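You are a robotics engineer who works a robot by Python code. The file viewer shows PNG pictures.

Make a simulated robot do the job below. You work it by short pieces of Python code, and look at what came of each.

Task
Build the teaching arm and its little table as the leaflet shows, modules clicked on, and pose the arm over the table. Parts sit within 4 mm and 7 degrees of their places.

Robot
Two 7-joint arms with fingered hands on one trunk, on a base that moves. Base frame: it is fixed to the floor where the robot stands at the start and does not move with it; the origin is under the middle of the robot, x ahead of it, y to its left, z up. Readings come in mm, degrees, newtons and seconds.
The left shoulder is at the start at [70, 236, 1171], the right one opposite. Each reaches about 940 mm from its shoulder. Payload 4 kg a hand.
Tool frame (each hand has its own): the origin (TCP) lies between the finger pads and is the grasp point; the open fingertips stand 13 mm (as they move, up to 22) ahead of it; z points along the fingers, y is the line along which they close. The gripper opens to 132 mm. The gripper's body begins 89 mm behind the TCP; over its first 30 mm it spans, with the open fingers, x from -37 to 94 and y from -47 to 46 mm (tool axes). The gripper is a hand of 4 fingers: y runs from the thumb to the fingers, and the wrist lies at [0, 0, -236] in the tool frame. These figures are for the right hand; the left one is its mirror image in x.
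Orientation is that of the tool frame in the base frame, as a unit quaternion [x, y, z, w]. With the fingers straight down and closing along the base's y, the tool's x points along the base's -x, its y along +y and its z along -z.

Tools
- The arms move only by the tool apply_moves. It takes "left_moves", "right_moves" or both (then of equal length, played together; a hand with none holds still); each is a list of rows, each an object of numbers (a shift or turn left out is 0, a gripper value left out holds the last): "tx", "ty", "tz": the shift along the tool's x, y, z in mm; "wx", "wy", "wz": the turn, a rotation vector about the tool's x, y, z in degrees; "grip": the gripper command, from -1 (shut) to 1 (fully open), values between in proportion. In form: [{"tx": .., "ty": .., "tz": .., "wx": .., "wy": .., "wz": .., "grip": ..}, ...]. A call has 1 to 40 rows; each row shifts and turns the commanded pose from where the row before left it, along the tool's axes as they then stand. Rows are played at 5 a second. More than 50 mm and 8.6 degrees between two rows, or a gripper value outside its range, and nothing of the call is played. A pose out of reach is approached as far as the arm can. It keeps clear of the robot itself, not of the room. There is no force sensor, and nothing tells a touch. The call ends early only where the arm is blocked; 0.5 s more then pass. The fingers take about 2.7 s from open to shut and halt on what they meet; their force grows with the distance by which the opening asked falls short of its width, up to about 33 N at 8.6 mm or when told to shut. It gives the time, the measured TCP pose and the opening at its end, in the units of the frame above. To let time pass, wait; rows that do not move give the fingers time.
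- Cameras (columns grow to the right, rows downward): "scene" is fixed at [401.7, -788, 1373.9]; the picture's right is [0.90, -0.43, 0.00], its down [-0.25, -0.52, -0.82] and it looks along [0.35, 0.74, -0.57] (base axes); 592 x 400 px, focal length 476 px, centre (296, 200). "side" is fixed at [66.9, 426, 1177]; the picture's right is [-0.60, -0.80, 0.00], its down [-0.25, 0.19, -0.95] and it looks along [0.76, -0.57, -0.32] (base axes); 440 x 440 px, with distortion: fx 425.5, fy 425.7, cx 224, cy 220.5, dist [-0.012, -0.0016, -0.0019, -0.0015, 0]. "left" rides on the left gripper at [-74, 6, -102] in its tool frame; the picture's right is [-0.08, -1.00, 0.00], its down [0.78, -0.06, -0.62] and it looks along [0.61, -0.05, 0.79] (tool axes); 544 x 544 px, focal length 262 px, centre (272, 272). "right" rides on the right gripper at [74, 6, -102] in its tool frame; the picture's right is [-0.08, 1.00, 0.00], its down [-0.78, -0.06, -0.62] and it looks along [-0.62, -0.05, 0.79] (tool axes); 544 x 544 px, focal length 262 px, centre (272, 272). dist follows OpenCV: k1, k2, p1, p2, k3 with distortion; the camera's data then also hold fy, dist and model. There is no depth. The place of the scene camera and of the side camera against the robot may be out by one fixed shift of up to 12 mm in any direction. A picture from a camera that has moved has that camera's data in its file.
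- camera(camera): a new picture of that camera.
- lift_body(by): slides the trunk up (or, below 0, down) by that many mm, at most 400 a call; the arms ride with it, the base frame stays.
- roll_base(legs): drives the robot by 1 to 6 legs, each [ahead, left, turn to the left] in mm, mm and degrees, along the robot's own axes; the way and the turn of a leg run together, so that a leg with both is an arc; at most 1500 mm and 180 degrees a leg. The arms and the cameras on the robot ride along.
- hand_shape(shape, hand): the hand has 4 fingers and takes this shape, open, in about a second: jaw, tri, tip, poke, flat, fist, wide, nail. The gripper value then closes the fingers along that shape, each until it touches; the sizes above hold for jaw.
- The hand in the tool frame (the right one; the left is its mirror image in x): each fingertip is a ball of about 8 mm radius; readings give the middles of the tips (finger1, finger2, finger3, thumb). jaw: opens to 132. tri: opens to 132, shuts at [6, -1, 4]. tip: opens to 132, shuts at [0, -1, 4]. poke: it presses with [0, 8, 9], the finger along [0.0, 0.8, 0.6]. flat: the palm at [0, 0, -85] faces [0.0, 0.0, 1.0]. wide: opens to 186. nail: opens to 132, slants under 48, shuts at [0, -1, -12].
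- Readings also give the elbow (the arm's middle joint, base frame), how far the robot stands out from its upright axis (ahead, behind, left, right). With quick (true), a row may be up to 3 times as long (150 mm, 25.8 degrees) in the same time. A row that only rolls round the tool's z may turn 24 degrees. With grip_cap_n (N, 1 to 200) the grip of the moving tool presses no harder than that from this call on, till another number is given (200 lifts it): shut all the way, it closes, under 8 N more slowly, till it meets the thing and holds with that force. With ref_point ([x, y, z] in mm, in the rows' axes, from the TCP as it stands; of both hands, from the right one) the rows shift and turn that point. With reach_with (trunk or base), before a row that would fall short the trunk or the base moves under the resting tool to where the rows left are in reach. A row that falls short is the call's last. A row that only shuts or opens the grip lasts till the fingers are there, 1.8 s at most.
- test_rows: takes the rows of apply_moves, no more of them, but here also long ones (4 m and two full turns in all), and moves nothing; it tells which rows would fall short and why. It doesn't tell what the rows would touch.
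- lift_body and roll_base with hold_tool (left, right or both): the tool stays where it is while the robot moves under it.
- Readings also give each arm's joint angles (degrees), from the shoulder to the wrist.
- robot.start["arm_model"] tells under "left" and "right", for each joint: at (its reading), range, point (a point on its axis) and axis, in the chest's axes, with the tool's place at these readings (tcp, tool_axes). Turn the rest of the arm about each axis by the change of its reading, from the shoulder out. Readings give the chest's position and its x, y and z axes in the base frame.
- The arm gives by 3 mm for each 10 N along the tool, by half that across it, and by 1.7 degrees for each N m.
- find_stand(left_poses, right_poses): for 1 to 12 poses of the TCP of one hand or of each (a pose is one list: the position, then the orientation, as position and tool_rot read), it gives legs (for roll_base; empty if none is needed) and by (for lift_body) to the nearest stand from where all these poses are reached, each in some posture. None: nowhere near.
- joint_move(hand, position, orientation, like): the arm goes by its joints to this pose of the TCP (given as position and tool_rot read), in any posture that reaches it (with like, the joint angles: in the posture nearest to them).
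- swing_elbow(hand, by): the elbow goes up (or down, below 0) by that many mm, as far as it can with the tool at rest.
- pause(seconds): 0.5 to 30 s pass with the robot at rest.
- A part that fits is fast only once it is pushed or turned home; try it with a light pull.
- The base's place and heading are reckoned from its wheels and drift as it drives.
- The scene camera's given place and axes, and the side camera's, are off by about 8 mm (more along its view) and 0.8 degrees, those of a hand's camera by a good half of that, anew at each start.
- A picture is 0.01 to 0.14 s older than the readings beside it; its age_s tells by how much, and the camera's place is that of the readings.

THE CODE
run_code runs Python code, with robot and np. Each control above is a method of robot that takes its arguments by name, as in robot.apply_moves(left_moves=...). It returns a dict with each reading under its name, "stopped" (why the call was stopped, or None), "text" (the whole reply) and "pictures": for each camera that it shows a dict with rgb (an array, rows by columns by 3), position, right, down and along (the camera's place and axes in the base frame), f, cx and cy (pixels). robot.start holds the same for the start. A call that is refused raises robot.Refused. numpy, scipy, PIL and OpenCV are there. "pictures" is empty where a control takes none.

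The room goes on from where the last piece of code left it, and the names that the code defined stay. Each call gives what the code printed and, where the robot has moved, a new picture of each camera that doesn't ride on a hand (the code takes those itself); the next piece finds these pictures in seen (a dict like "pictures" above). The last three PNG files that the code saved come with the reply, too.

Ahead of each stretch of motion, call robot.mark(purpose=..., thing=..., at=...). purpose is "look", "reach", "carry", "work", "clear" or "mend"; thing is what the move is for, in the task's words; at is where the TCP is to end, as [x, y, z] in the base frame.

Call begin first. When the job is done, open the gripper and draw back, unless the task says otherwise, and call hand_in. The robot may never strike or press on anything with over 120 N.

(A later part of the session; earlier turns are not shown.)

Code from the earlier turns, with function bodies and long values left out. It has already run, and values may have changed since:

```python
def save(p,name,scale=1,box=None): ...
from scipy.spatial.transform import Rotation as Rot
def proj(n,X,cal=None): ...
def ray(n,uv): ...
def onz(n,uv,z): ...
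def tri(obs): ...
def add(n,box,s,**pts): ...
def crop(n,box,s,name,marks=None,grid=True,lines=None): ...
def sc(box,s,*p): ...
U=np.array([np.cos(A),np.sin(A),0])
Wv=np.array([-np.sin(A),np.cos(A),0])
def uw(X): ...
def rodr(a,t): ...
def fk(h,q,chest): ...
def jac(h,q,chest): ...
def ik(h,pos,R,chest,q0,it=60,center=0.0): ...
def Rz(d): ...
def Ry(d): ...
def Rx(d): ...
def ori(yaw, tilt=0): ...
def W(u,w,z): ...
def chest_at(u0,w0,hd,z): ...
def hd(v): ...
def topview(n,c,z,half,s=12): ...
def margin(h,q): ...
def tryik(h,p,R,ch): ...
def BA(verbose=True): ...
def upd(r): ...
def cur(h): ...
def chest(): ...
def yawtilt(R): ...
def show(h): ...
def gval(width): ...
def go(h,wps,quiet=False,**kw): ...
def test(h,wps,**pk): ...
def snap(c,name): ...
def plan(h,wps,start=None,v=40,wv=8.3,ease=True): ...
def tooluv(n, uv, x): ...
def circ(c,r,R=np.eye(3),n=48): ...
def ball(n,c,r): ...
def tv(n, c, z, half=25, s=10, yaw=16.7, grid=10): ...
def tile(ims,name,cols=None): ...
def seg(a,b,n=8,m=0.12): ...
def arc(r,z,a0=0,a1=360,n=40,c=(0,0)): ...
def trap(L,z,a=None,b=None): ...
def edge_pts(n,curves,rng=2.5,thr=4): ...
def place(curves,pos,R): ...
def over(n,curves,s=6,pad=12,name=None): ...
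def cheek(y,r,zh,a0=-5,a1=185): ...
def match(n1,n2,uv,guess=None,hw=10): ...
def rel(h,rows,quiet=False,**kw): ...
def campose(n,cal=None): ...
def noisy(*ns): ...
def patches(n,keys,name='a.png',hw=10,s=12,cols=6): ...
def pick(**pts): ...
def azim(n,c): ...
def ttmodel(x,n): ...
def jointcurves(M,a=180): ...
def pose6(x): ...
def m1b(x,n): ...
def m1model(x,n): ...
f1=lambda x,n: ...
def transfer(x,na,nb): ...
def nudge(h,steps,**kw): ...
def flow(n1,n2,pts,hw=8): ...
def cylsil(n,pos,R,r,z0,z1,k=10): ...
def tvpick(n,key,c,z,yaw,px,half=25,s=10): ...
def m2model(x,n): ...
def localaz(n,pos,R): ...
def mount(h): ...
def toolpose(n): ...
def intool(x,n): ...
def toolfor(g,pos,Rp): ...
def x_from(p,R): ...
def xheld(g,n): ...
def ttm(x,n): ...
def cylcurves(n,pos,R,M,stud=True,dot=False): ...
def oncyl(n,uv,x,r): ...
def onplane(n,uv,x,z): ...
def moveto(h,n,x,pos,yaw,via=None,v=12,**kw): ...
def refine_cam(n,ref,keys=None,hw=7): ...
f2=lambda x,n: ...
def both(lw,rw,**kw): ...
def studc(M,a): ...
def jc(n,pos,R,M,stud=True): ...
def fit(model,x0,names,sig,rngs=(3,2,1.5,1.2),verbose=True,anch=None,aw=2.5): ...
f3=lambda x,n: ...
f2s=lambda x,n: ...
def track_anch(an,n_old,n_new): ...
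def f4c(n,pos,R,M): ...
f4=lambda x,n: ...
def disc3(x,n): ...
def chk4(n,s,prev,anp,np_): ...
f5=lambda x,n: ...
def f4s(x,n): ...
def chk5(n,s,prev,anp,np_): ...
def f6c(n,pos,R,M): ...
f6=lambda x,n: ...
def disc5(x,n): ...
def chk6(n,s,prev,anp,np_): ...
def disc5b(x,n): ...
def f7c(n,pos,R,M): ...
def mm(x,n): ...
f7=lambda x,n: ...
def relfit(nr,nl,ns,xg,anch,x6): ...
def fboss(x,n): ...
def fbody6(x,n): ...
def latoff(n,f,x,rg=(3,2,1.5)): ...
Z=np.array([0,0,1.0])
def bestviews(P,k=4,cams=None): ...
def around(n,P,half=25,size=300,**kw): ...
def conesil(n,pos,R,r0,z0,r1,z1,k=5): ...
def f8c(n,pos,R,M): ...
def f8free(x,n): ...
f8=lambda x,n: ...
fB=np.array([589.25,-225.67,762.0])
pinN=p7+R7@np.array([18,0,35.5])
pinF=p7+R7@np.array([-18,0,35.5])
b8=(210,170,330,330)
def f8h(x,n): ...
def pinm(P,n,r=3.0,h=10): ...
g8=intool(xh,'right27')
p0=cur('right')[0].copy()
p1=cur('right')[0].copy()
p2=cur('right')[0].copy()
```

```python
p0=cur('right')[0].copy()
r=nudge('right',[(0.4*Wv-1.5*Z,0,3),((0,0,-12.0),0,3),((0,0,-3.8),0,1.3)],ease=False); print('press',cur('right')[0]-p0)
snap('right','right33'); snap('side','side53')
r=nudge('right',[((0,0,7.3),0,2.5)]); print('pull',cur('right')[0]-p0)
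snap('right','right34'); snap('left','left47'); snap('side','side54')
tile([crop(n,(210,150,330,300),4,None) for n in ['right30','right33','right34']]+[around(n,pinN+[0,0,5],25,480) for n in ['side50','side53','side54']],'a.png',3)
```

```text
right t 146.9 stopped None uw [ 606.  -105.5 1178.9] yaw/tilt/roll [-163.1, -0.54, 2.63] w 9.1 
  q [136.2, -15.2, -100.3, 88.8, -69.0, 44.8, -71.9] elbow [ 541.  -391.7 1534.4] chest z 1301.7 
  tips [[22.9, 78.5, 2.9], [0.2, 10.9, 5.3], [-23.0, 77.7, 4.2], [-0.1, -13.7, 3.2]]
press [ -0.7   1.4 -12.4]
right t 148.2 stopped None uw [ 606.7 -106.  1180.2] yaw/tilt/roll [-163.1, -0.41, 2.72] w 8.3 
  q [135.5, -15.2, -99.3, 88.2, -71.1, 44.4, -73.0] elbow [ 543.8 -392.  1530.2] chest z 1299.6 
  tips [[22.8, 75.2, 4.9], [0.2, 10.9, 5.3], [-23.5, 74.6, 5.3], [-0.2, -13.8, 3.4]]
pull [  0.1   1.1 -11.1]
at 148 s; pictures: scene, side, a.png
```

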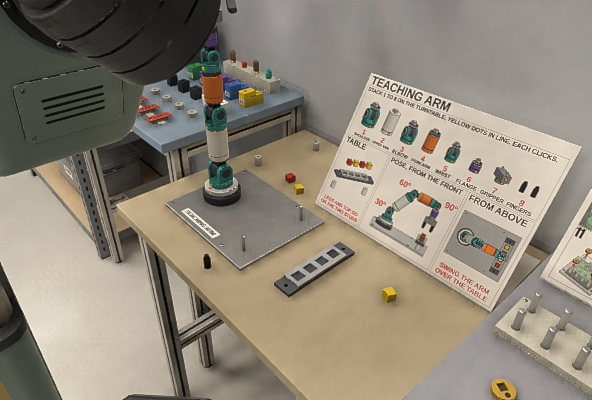

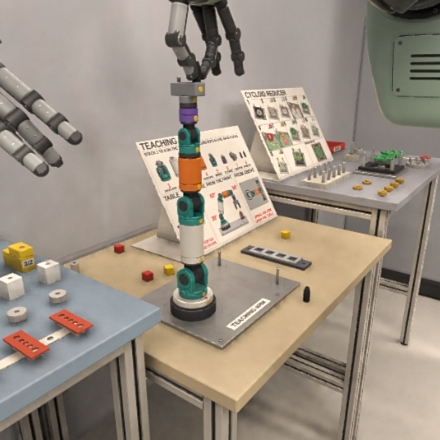

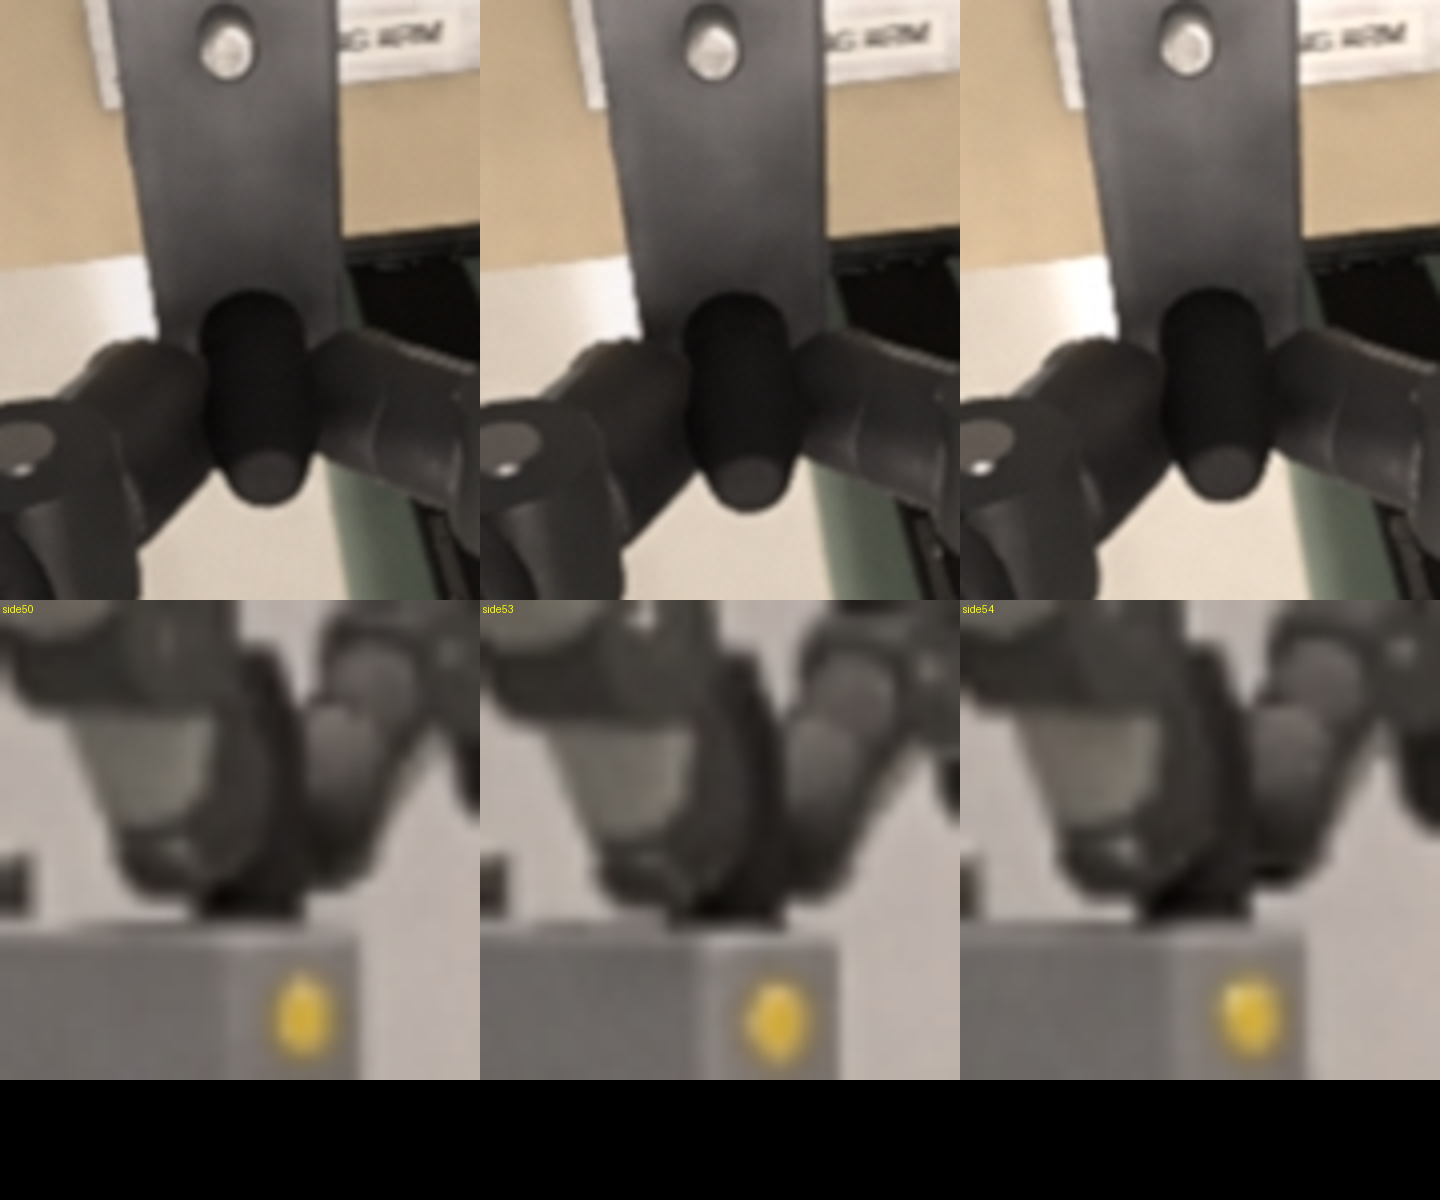

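```python
robot.mark(purpose='clear',thing='finger (8)',at=list(W(607,-108,1218)))
p,R=cur('right')
rows=plan('right',[(p-1.0*Z,None,None,3)])[0]+[dict(grip=gval(34))]
rows+=plan('right',[(p+38*Z,None,None,20)],start=(p-1.0*Z,R),ease=False)[0]
r=upd(robot.apply_moves(right_moves=rows))
fA=np.array([539.06,-122.81,761.5])
robot.mark(purpose='reach',thing='second finger (8)',at=list(fA+[0,0,16.5]))
r=go('right',[(W(565,-195,1200),ori(196.8,0),None),(W(490,-268,880),None,None,48),(fA+[0,0,40],None,None,30)])
snap('right','right35'); snap('left','left48'); snap('side','side55')
xb=fit(f8,[*fA,0,0,0],['right35'],[2,2,.02,.01,.01,.01]); print(uw(xb[:3]),uw(fA),intool(xb,'right35')[0])
tile([crop('right35',(122,100,422,400),2,None),over('right35',f8(xb,'right35'),8),around('side55',pinN+[0,0,5],40,600)],'a.png')
```

```text
right t 154.3 stopped None uw [ 478.1 -273.1  801.5] yaw/tilt/roll [-162.98, 0.13, 0.1] w 35.5 
  q [86.0, -6.3, -127.6, 120.7, -58.8, -21.6, -57.0] elbow [ 650.8 -447.  1257.9] chest z 1300.6 
  tips [[22.8, 103.5, -12.6], [0.1, 24.9, 5.2], [-22.8, 102.3, -12.1], [-0.3, -26.4, 3.3]]
fit [538.55, -123.31, 761.5, 0.0, 0.0, -0.0] sd [0.09, 0.06, 0.02, 0.01, 0.01, 0.01] rms 0.26 anch []
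[ 480.4 -272.9  761.5] [ 481.  -272.5  761.5] [ 3.   0.3 39.7]
at 154 s; pictures: scene, side, a.png
```

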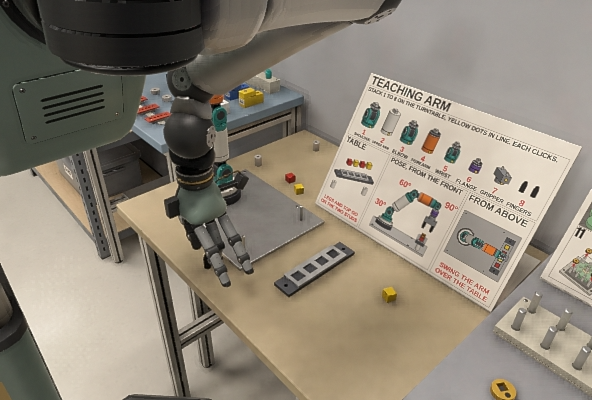

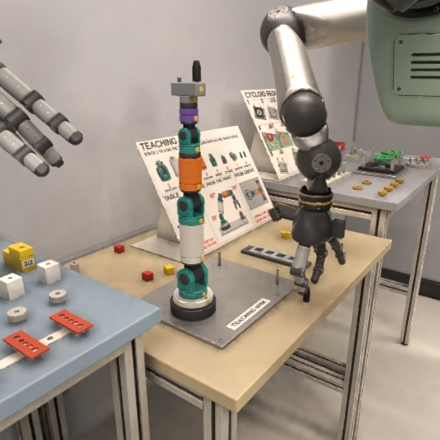

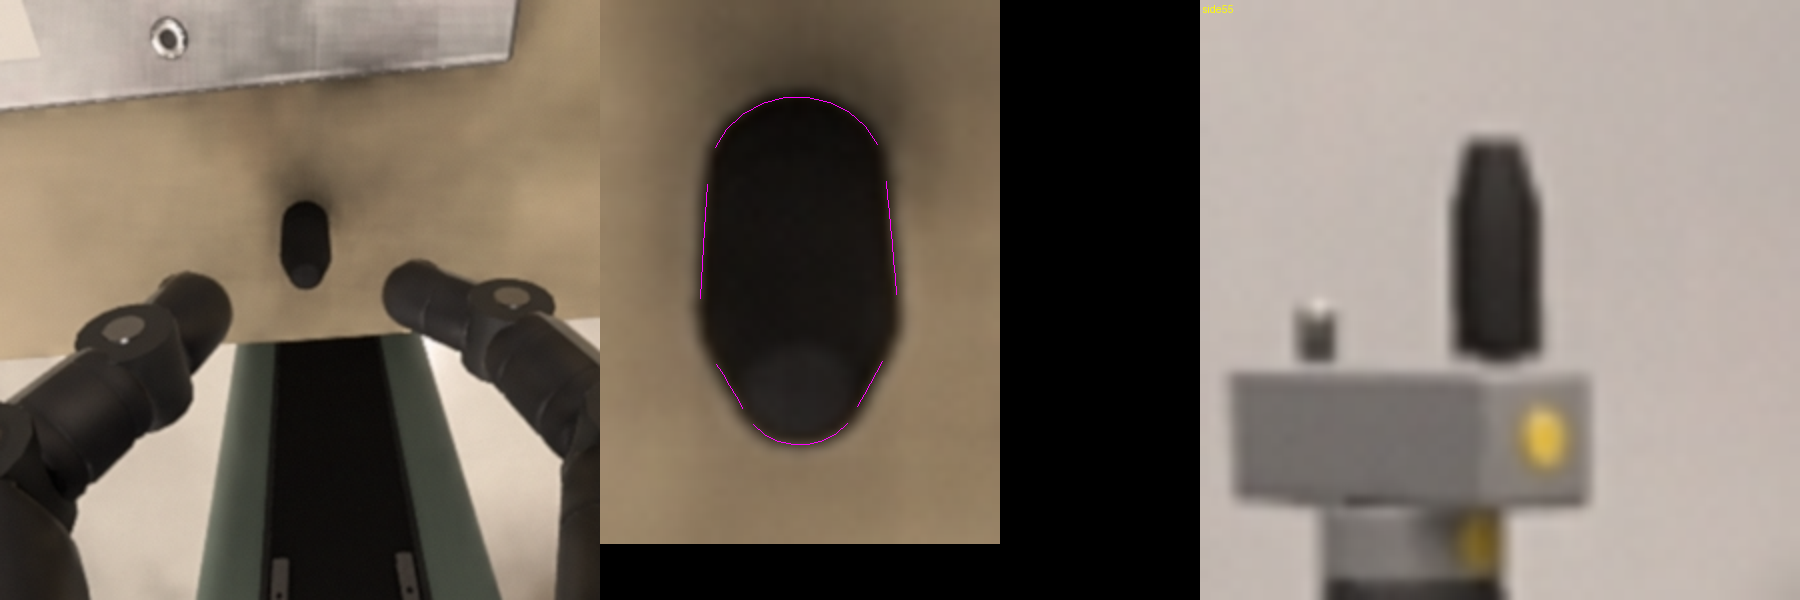

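```python
p,R=cur('right')
r=go('right',[(p+R@np.array([2.4,1.1,22.6]),None,gval(24),9)])
snap('right','right36')
xb=fit(f8,[*fA,0,0,0],['right36'],[2,2,.02,.01,.01,.01]); print(uw(xb[:3]), intool(xb,'right36')[0])
xq=fit(f8,[*fB[:2],761.5,0,0,0],['right26'],[2,2,.02,.01,.01,.01]); print(intool(xq,'right26')[0])
tile([crop('right36',(170,150,380,360),4,None),crop('right26',(170,150,380,360),4,None)],'a.png')
```

```text
right t 155.6 stopped None uw [ 479.4 -274.1  780. ] yaw/tilt/roll [-162.98, 0.13, 0.1] w 24.9 
  q [83.6, -6.1, -129.9, 117.8, -56.8, -23.2, -60.0] elbow [ 647.9 -446.9 1241.4] chest z 1300.6 
  tips [[23.6, 101.6, -12.0], [-0.4, 19.7, 5.3], [-23.8, 102.7, -13.0], [0.4, -21.0, 3.1]]
fit [538.39, -122.85, 761.5, -0.0, 0.0, -0.0] sd [0.1, 0.06, 0.02, 0.01, 0.01, 0.01] rms 0.41 anch []
[ 480.4 -272.4  761.5] [ 0.5 -1.3 19. ]
fit [589.29, -227.12, 761.5, 0.0, 0.0, -0.0] sd [0.1, 0.06, 0.02, 0.01, 0.01, 0.01] rms 0.43 anch []
[ 0.1 -0.9 17.8]
at 156 s; pictures: scene, side, a.png
```

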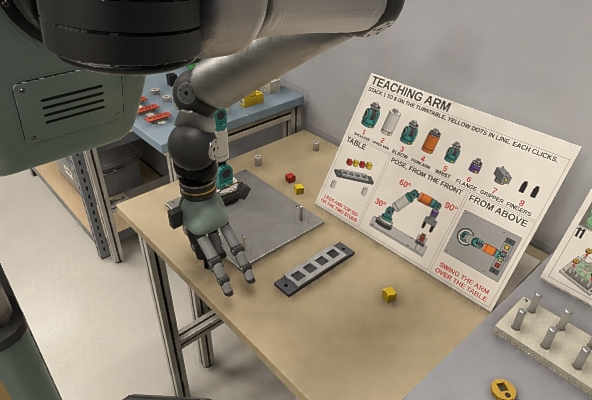

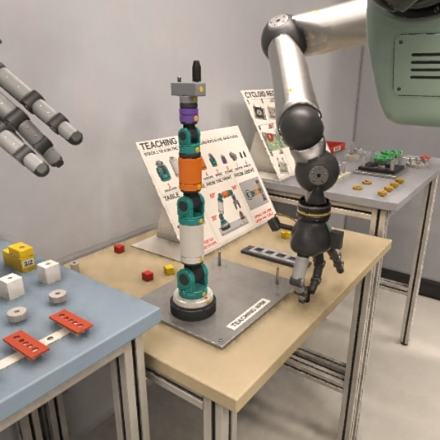

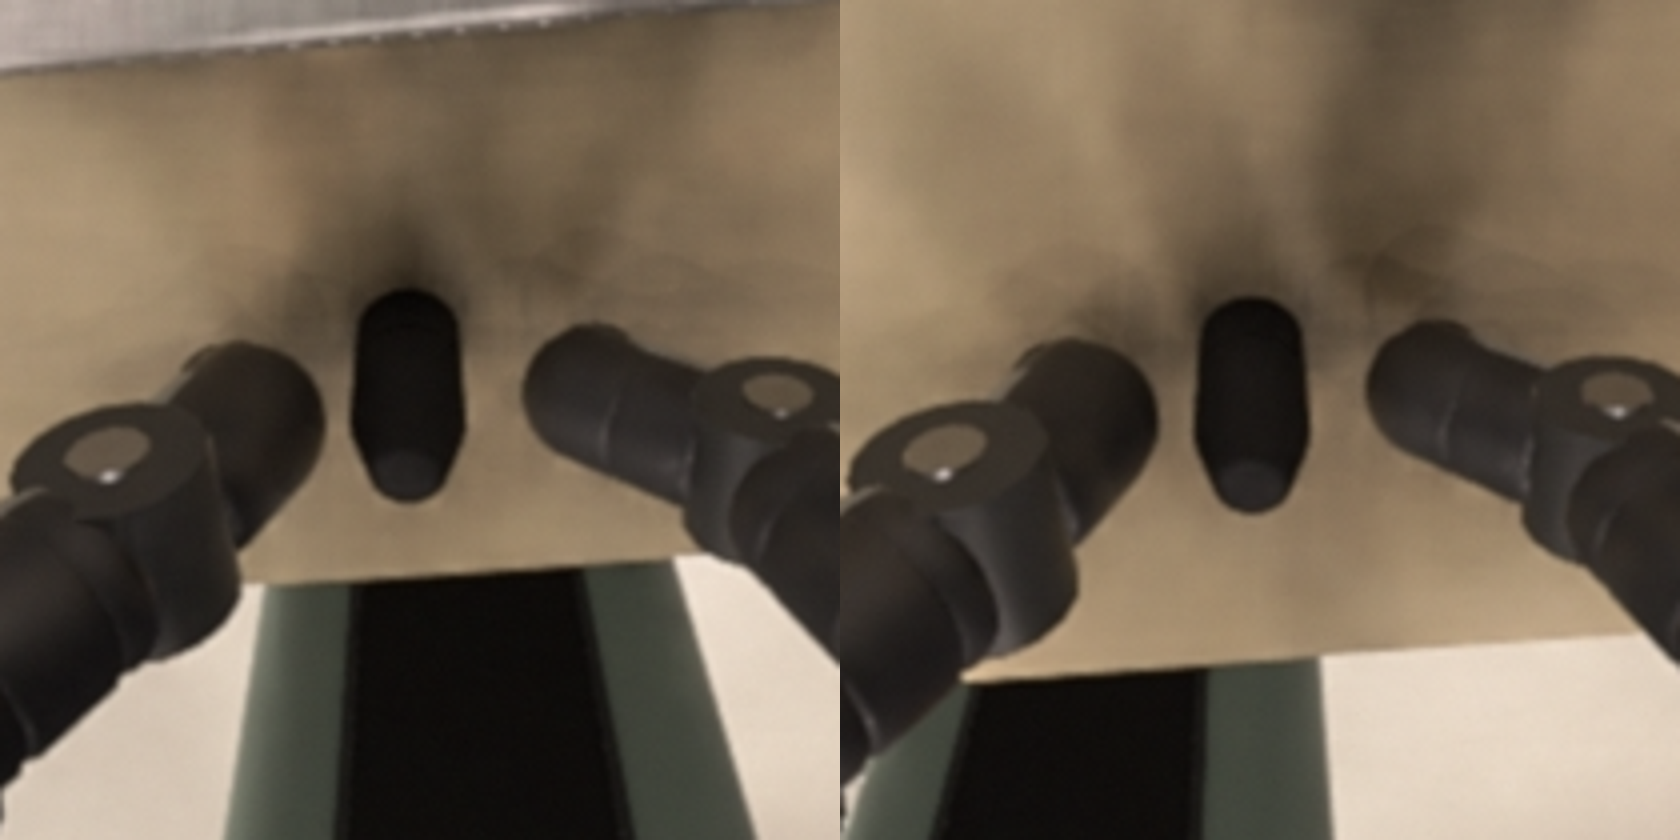

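```python
robot.mark(purpose='carry',thing='second finger (8)',at=list(W(643,-108,1180)))
p,R=cur('right'); p1=p+R@np.array([0.2,-0.4,1.0])
pt,Rt=toolfor(g8,W(644.8,-106.0,1179.0),np.eye(3))
rows=plan('right',[(p1,None,gval(20))])[0]+[dict(grip=gval(2.5))]
rows+=plan('right',[(p+[0,0,14],None,None,7),(p+[0,0,60],None,None,25),(W(610,-215,1140),None,None,48),(pt-45*Wv+3*Z,Rt,None),(pt,None,None,20)],start=(p1,R))[0]
print(len(rows))
r=upd(robot.apply_moves(right_moves=rows)); show('right')
snap('right','right37'); snap('left','left49'); snap('side','side56')
xg=xheld(g8,'right37'); print(uw(xg[:3]),xg[3:])
xa=fit(f8h,np.r_[xg[:3],0,0,0],['right37'],[.7,1,.7,.01,5,3]); print(uw(xa[:3]))
pf=W(644.8,-106.6,1171.2)
tile([over(n,f8h(xa,n)+pinm(pf,n,2.8,8.8),10,pad=14) for n in ['right37','left49','side56']],'a.png')
tile([crop('right37',b8,5,None),around('left49',pinF+[0,0,8],25,600),around('side56',pinF+[0,0,8],25,600)],'b.png')
```

```text
21
right t 161.2 stopped None uw [ 643.  -107.5 1193.9] yaw/tilt/roll [-163.33, -0.41, 2.72] w 15.7 
  q [132.5, -16.4, -99.3, 78.7, -79.5, 43.8, -84.2] elbow [ 553.1 -380.3 1517.1] chest z 1299.0 
  tips [[23.2, 79.3, 3.7], [0.1, 10.7, 3.1], [-22.7, 76.7, 2.8], [-0.4, -12.1, 1.5]]
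[ 645.2 -107.4 1178.4] [0.1 0.1 0. ]
fit [648.25, 82.09, 1179.11, 0.0, 0.22, -2.21] sd [0.37, 0.13, 0.82, 0.01, 0.35, 0.78] rms 0.22 anch []
[ 644.5 -107.7 1179.1]
at 161 s; pictures: scene, side, a.png, b.png
```

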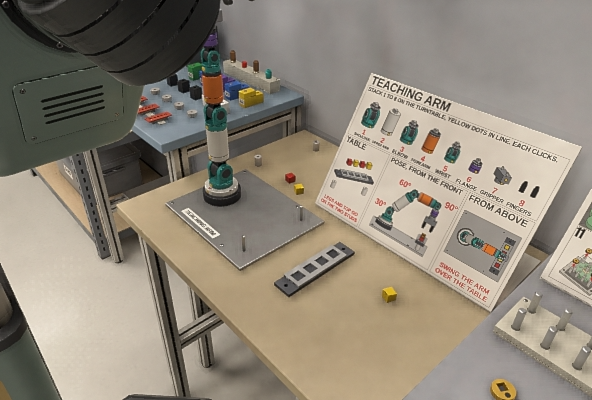

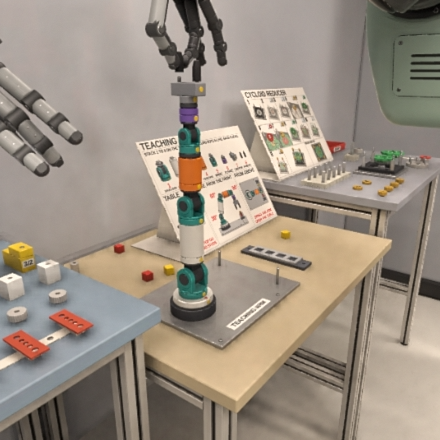

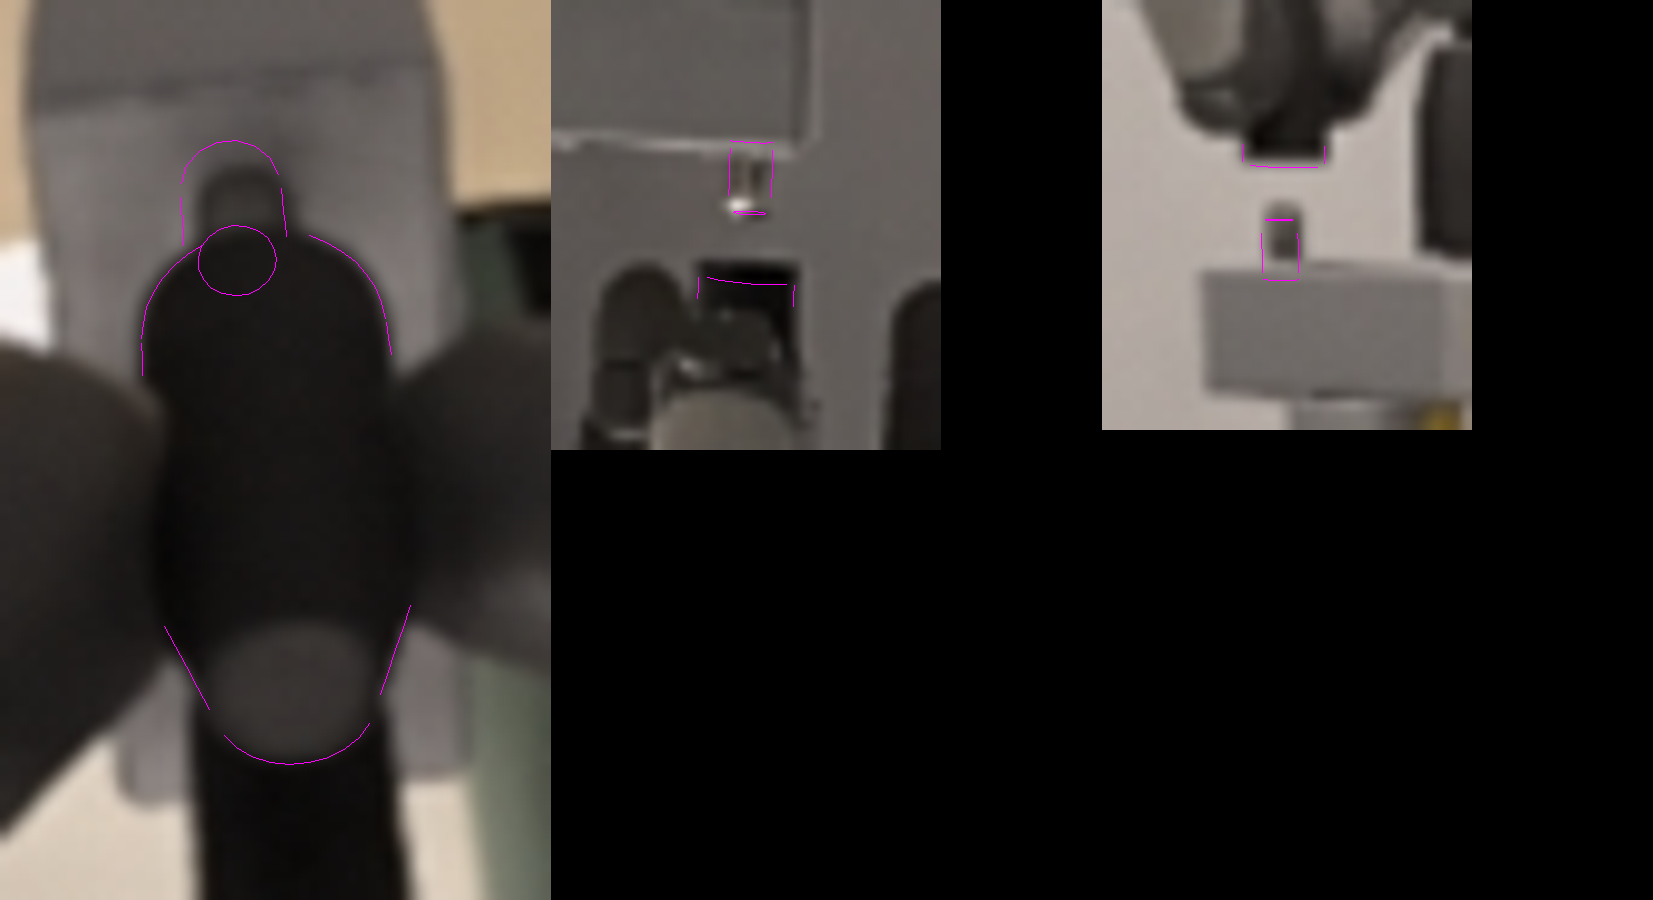

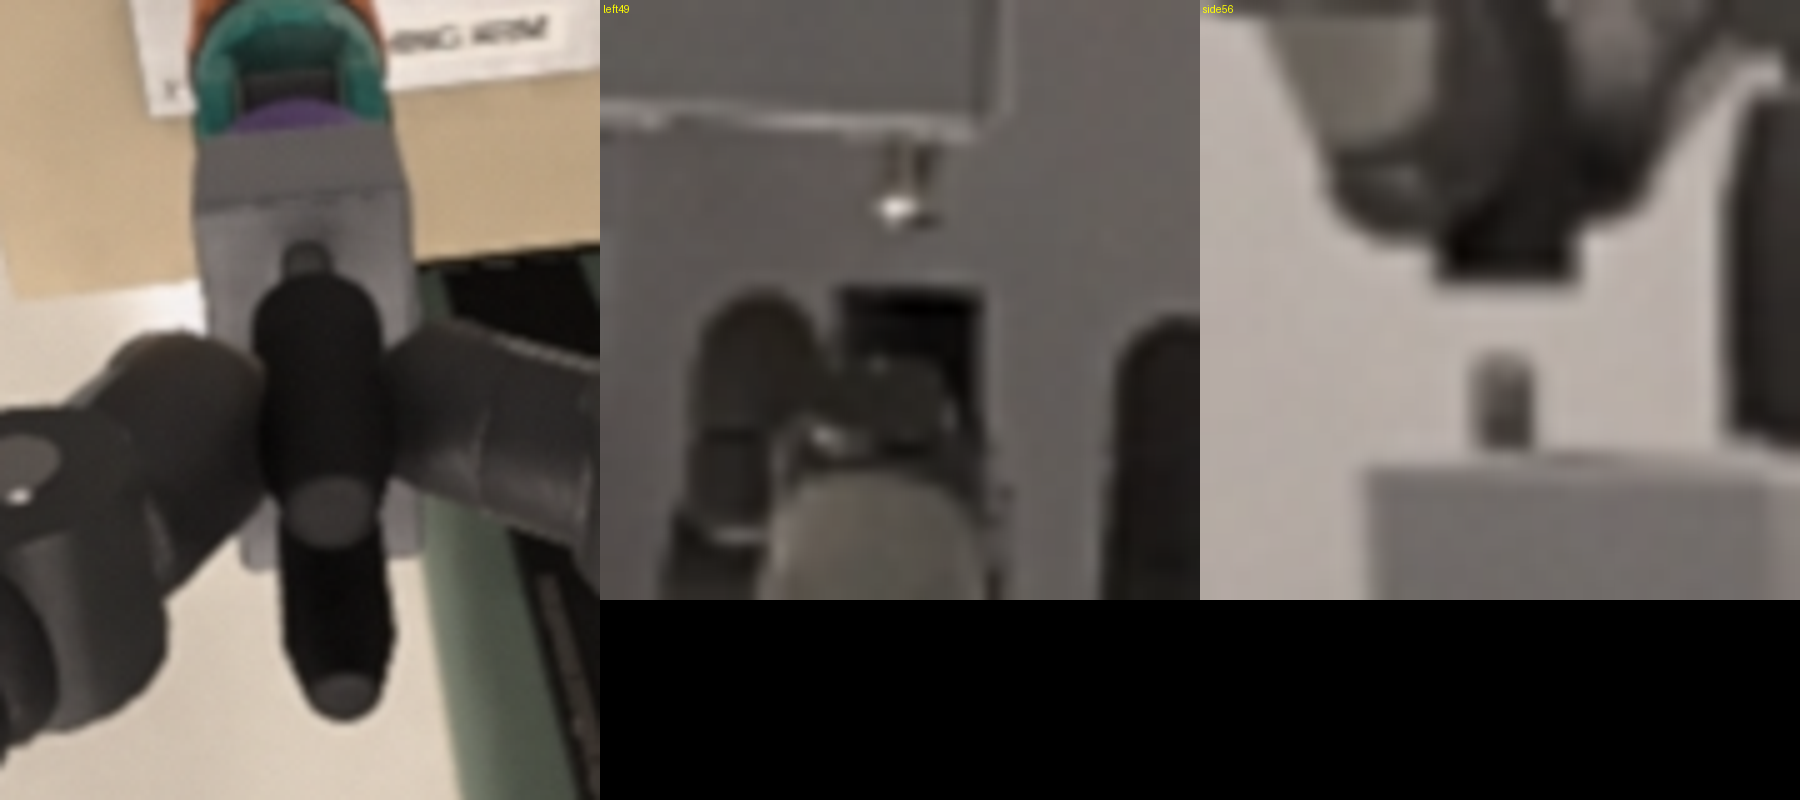

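```python
robot.mark(purpose='work',thing='second finger (click on)',at=list(W(643,-107,1179)))
p,R=cur('right'); p0=p.copy()
Q=Rot.from_rotvec(np.radians(1.5)*Wv).as_matrix(); bot=p+R@np.array([0.8,-1.5,16.0])
p1=bot+(-0.3*U+0.5*Wv-3.0*Z)+Q@(p-bot); R1=Q@R
r=go('right',[(p1,R1,None,1.6),(p1-14.0*Z,R1,None,2.8)]); print('moved',cur('right')[0]-p0)
snap('right','right38'); snap('left','left50'); snap('side','side57')
tile([crop('right38',b8,5,None),around('left50',pinF+[0,0,8],25,600),around('side57',pinF+[0,0,8],25,600)],'b.png')
```

```text
right t 163.1 stopped None uw [ 645.1 -106.4 1180.2] yaw/tilt/roll [-163.77, 0.78, 3.01] w 16.0 
  q [131.4, -17.1, -101.3, 78.5, -77.4, 44.5, -83.2] elbow [ 557.6 -377.6 1511.2] chest z 1301.1 
  tips [[23.2, 79.3, 3.7], [0.1, 10.7, 3.1], [-22.7, 76.7, 2.8], [-0.4, -12.1, 1.5]]
moved [  1.7   1.7 -13.7]
at 163 s; pictures: scene, side, b.png
```

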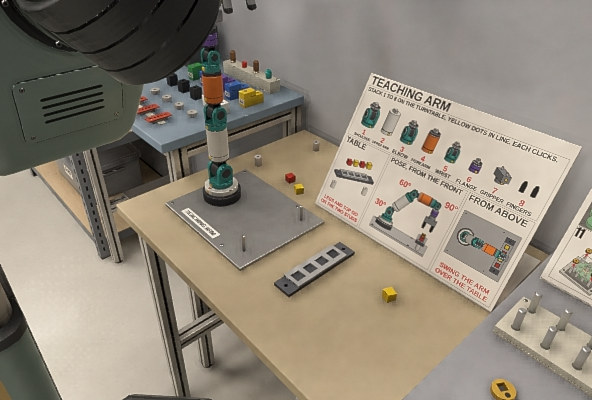

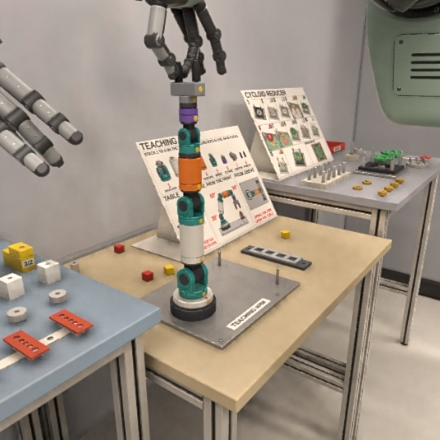

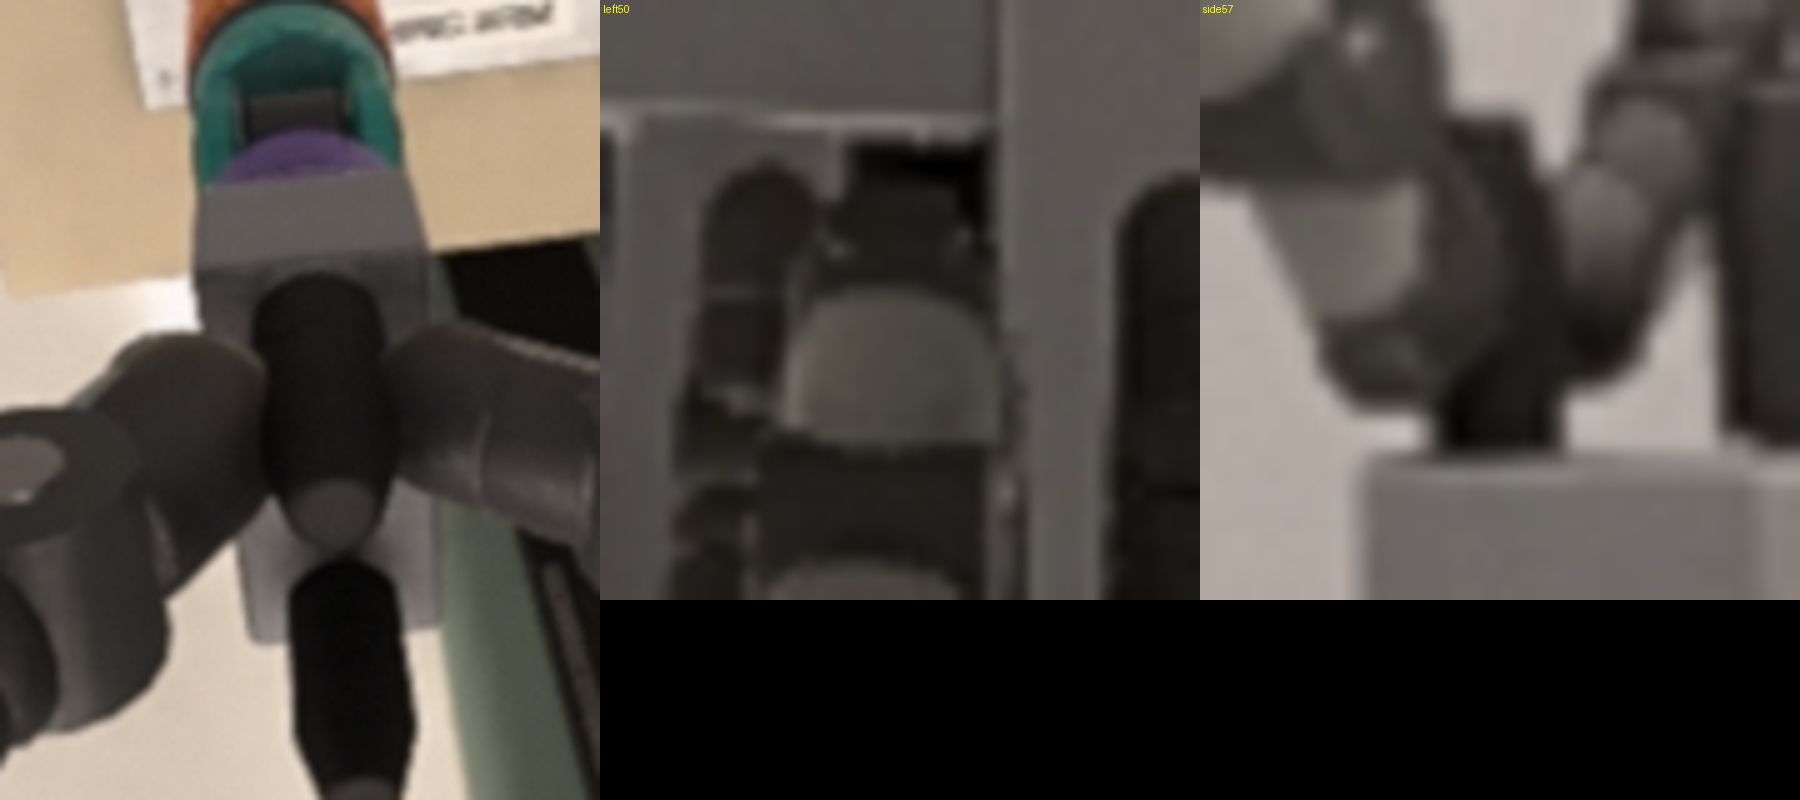

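```python
p0=cur('right')[0].copy()
r=nudge('right',[((0,0,-3.0),0,1.3)],ease=False); print('press',cur('right')[0]-p0)
snap('right','right39'); snap('side','side58')
r=nudge('right',[((0,0,7.1),0,2.5)]); print('pull',cur('right')[0]-p0)
snap('right','right40'); snap('left','left51'); snap('side','side59')
tile([crop(n,(210,180,330,345),3.6,None) for n in ['right37','right38','right39','right40']]+[around(n,pinF+[0,0,8],25,432) for n in ['side56','side57','side58','side59']],'a.png',4)
```

```text
right t 163.8 stopped None uw [ 646.  -106.3 1177.4] yaw/tilt/roll [-163.88, 0.89, 3.0] w 15.8 
  q [132.1, -17.1, -102.3, 79.0, -75.8, 45.2, -82.3] elbow [ 552.1 -378.3 1512.9] chest z 1301.4 
  tips [[23.2, 79.3, 3.7], [0.1, 10.7, 3.1], [-22.7, 76.7, 2.8], [-0.4, -12.1, 1.5]]
press [ 0.8  0.3 -2.8]
right t 164.6 stopped None uw [ 644.9 -105.6 1180.5] yaw/tilt/roll [-163.76, 0.91, 3.11] w 16.1 
  q [132.4, -17.1, -102.2, 79.0, -76.0, 45.6, -82.6] elbow [ 551.8 -378.9 1514.9] chest z 1301.0 
  tips [[23.2, 79.3, 3.7], [0.1, 10.7, 3.1], [-22.7, 76.7, 2.8], [-0.4, -12.1, 1.5]]
pull [-0.5  0.7  0.3]
at 165 s; pictures: scene, side, a.png
```

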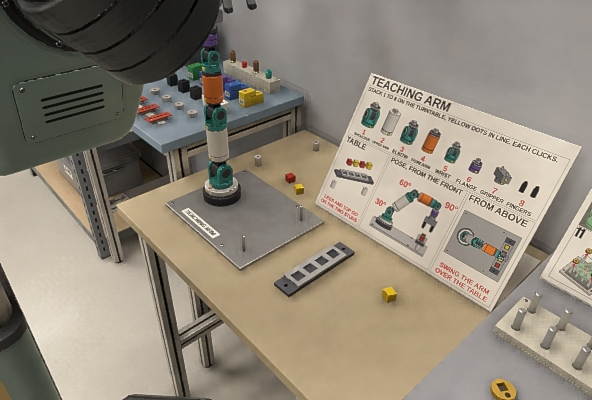

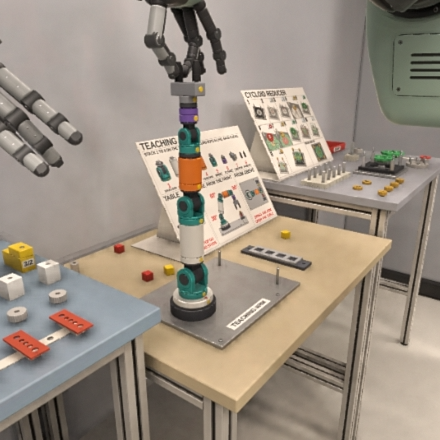

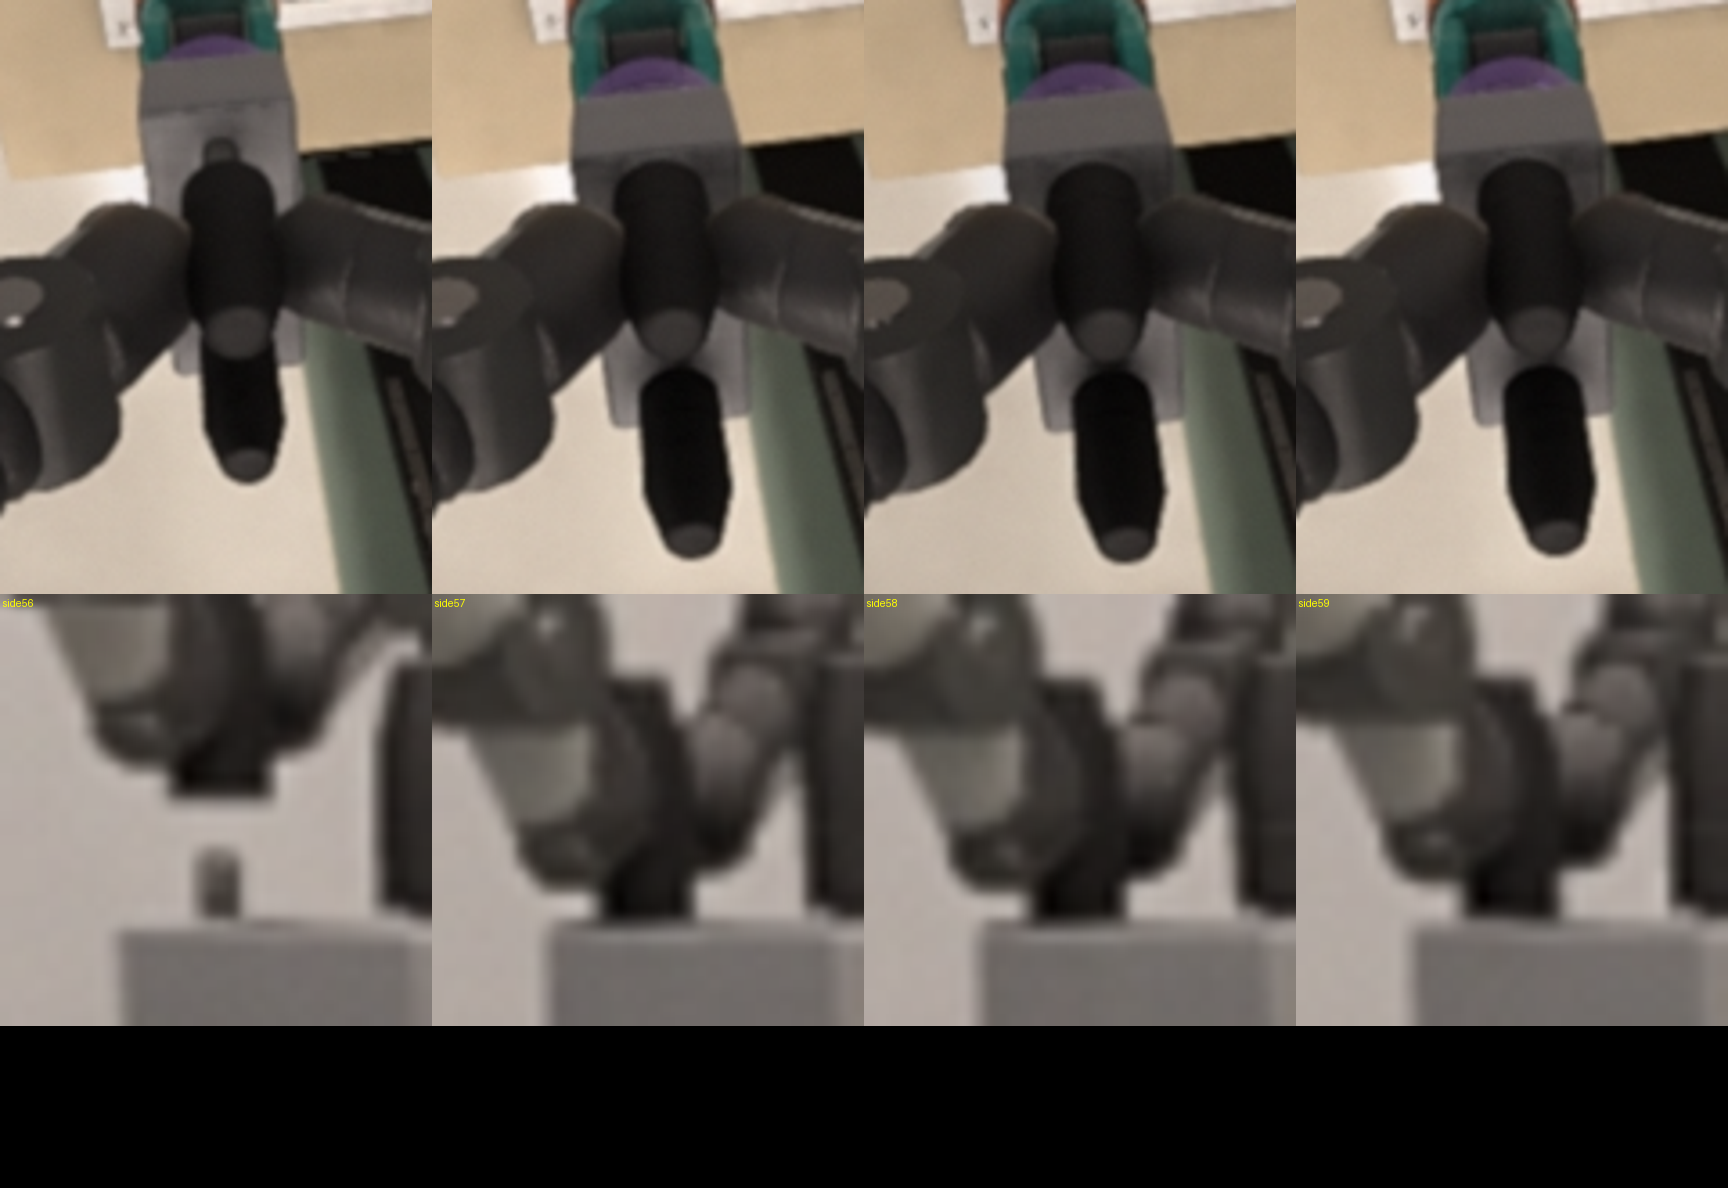

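```python
r=nudge('right',[((0,0,0.8),0,2)]); print('pull',cur('right')[0]-p0)
snap('right','right41'); snap('left','left52'); snap('side','side60')
tile([crop(n,(210,180,330,345),3.6,None) for n in ['right37','right39','right40','right41']]+[around(n,pinF+[0,0,8],25,432) for n in ['side56','side58','side59','side60']],'a.png',4)
# track: base of held finger, top of held finger, top of first finger, block edge
for key,uv in dict(base=(273.5,225),top=(276.5,272.5),first=(282,329),edge=(272,205.5)).items():
    print(key,[np.round(match('right40',n,np.array(uv),np.array(uv),8)-uv,2).tolist() for n in ['right38','right39','right41']])
```

```text
right t 165.1 stopped None uw [ 644.6 -105.6 1183.5] yaw/tilt/roll [-163.77, 0.89, 3.0] w 16.1 
  q [132.7, -17.1, -102.2, 78.8, -76.1, 45.8, -82.8] elbow [ 547.6 -381.5 1518.5] chest z 1301.3 
  tips [[23.2, 79.3, 3.7], [0.1, 10.7, 3.1], [-22.7, 76.7, 2.8], [-0.4, -12.1, 1.5]]
pull [-0.7  0.6  3.3]
base [[0.25, 0.54], [0.43, 0.67], [-2.64, -0.96]]
top [[-0.48, 0.43], [-0.16, 0.76], [0.1, -0.37]]
first [[-0.14, 0.9], [0.31, 2.23], [-0.53, -4.89]]
edge [[0.55, 0.29], [1.93, 1.66], [-1.09, -2.18]]
at 165 s; pictures: scene, side, a.png
```

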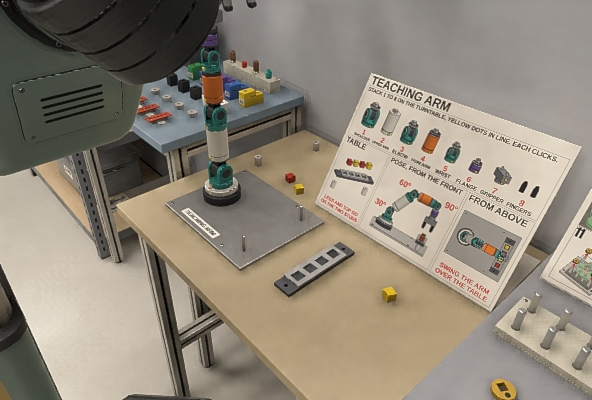

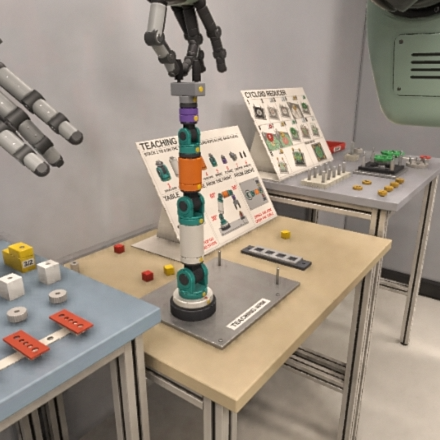

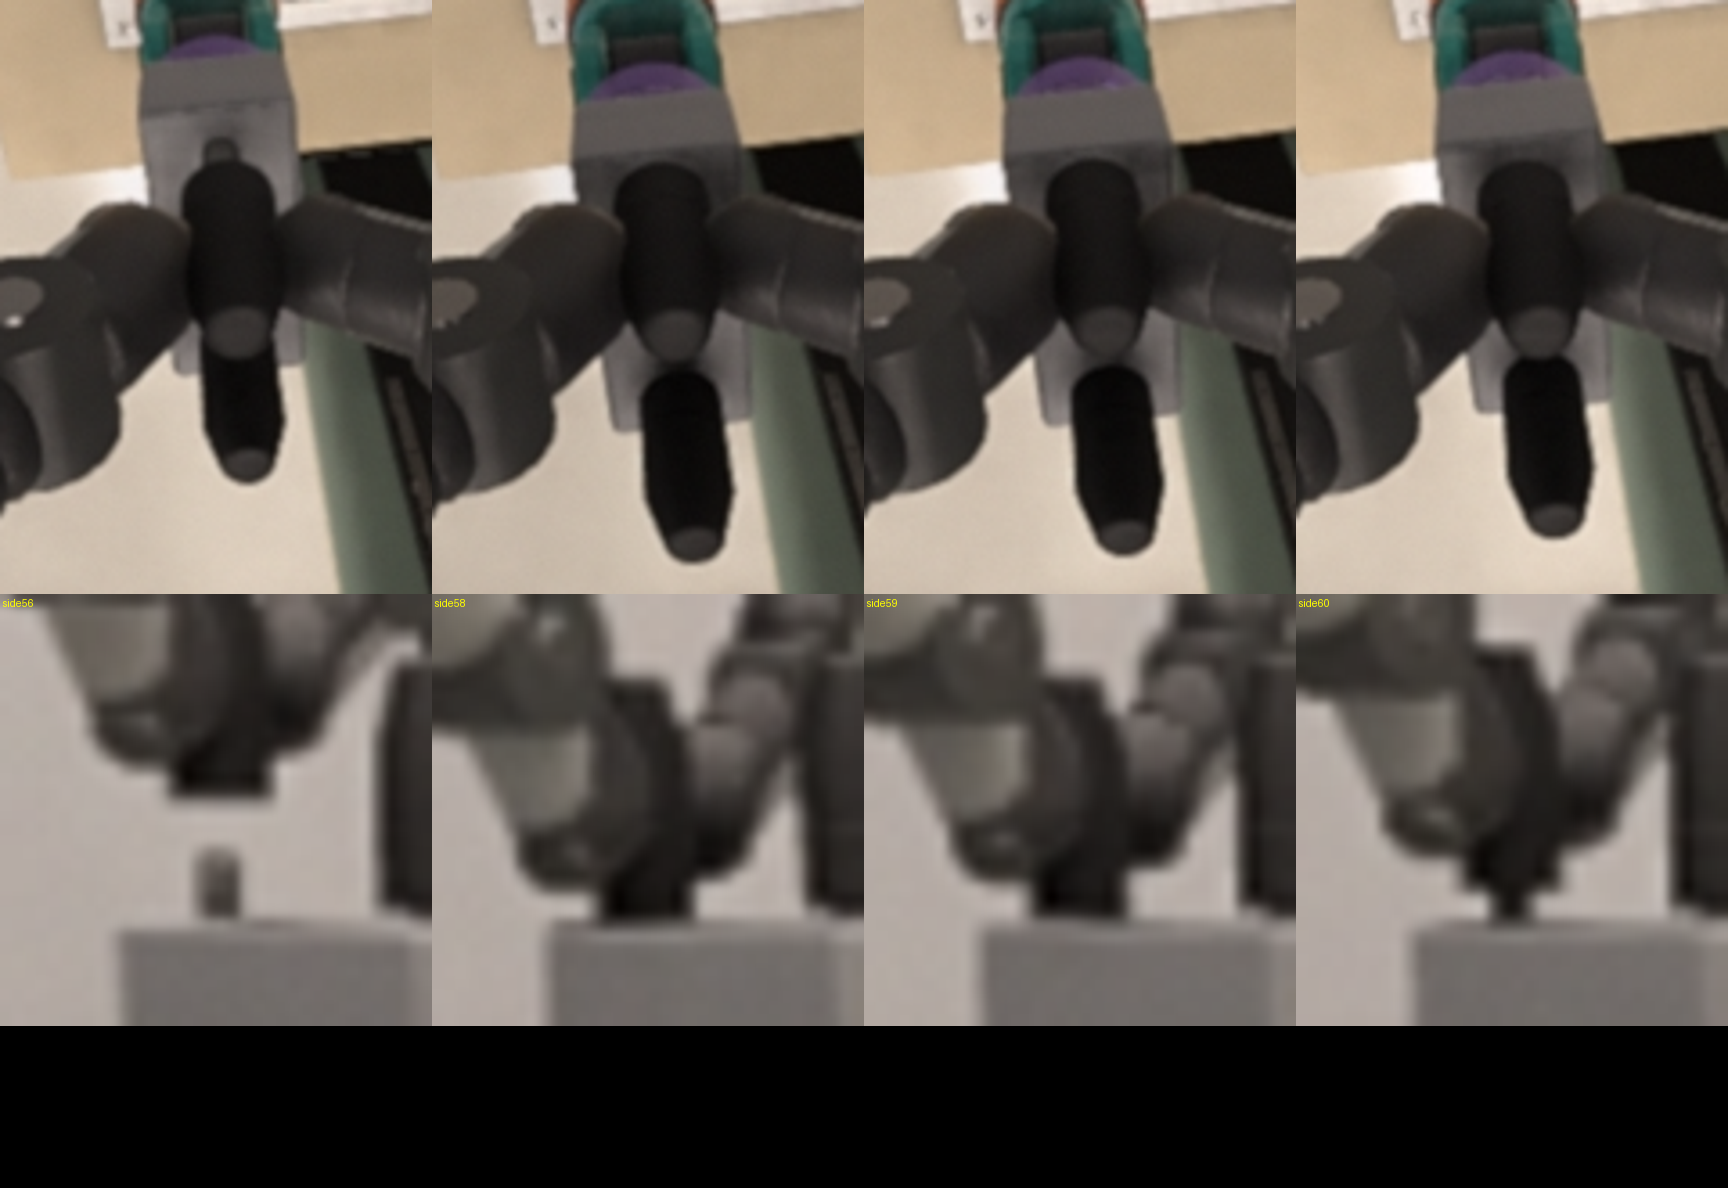

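```python
robot.mark(purpose='work',thing='second finger (press home again)',at=list(W(645,-106,1179)))
r=nudge('right',[((0,0,8.0),0,4)],ease=False)
snap('right','right42'); snap('left','left53'); snap('side','side61')
tile([crop('right42',b8,5,None),around('left53',pinF+[0,0,8],25,600),around('side61',pinF+[0,0,8],25,600)],'b.png')
```

```text
right t 165.9 stopped None uw [ 644.4 -106.5 1191.5] yaw/tilt/roll [-163.77, 0.89, 3.0] w 16.1 
  q [132.0, -17.1, -100.1, 77.2, -79.8, 45.0, -85.1] elbow [ 553.7 -377.6 1515. ] chest z 1300.7 
  tips [[23.2, 79.3, 3.7], [0.1, 10.7, 3.1], [-22.7, 76.7, 2.8], [-0.4, -12.1, 1.5]]
at 166 s; pictures: scene, side, b.png
```

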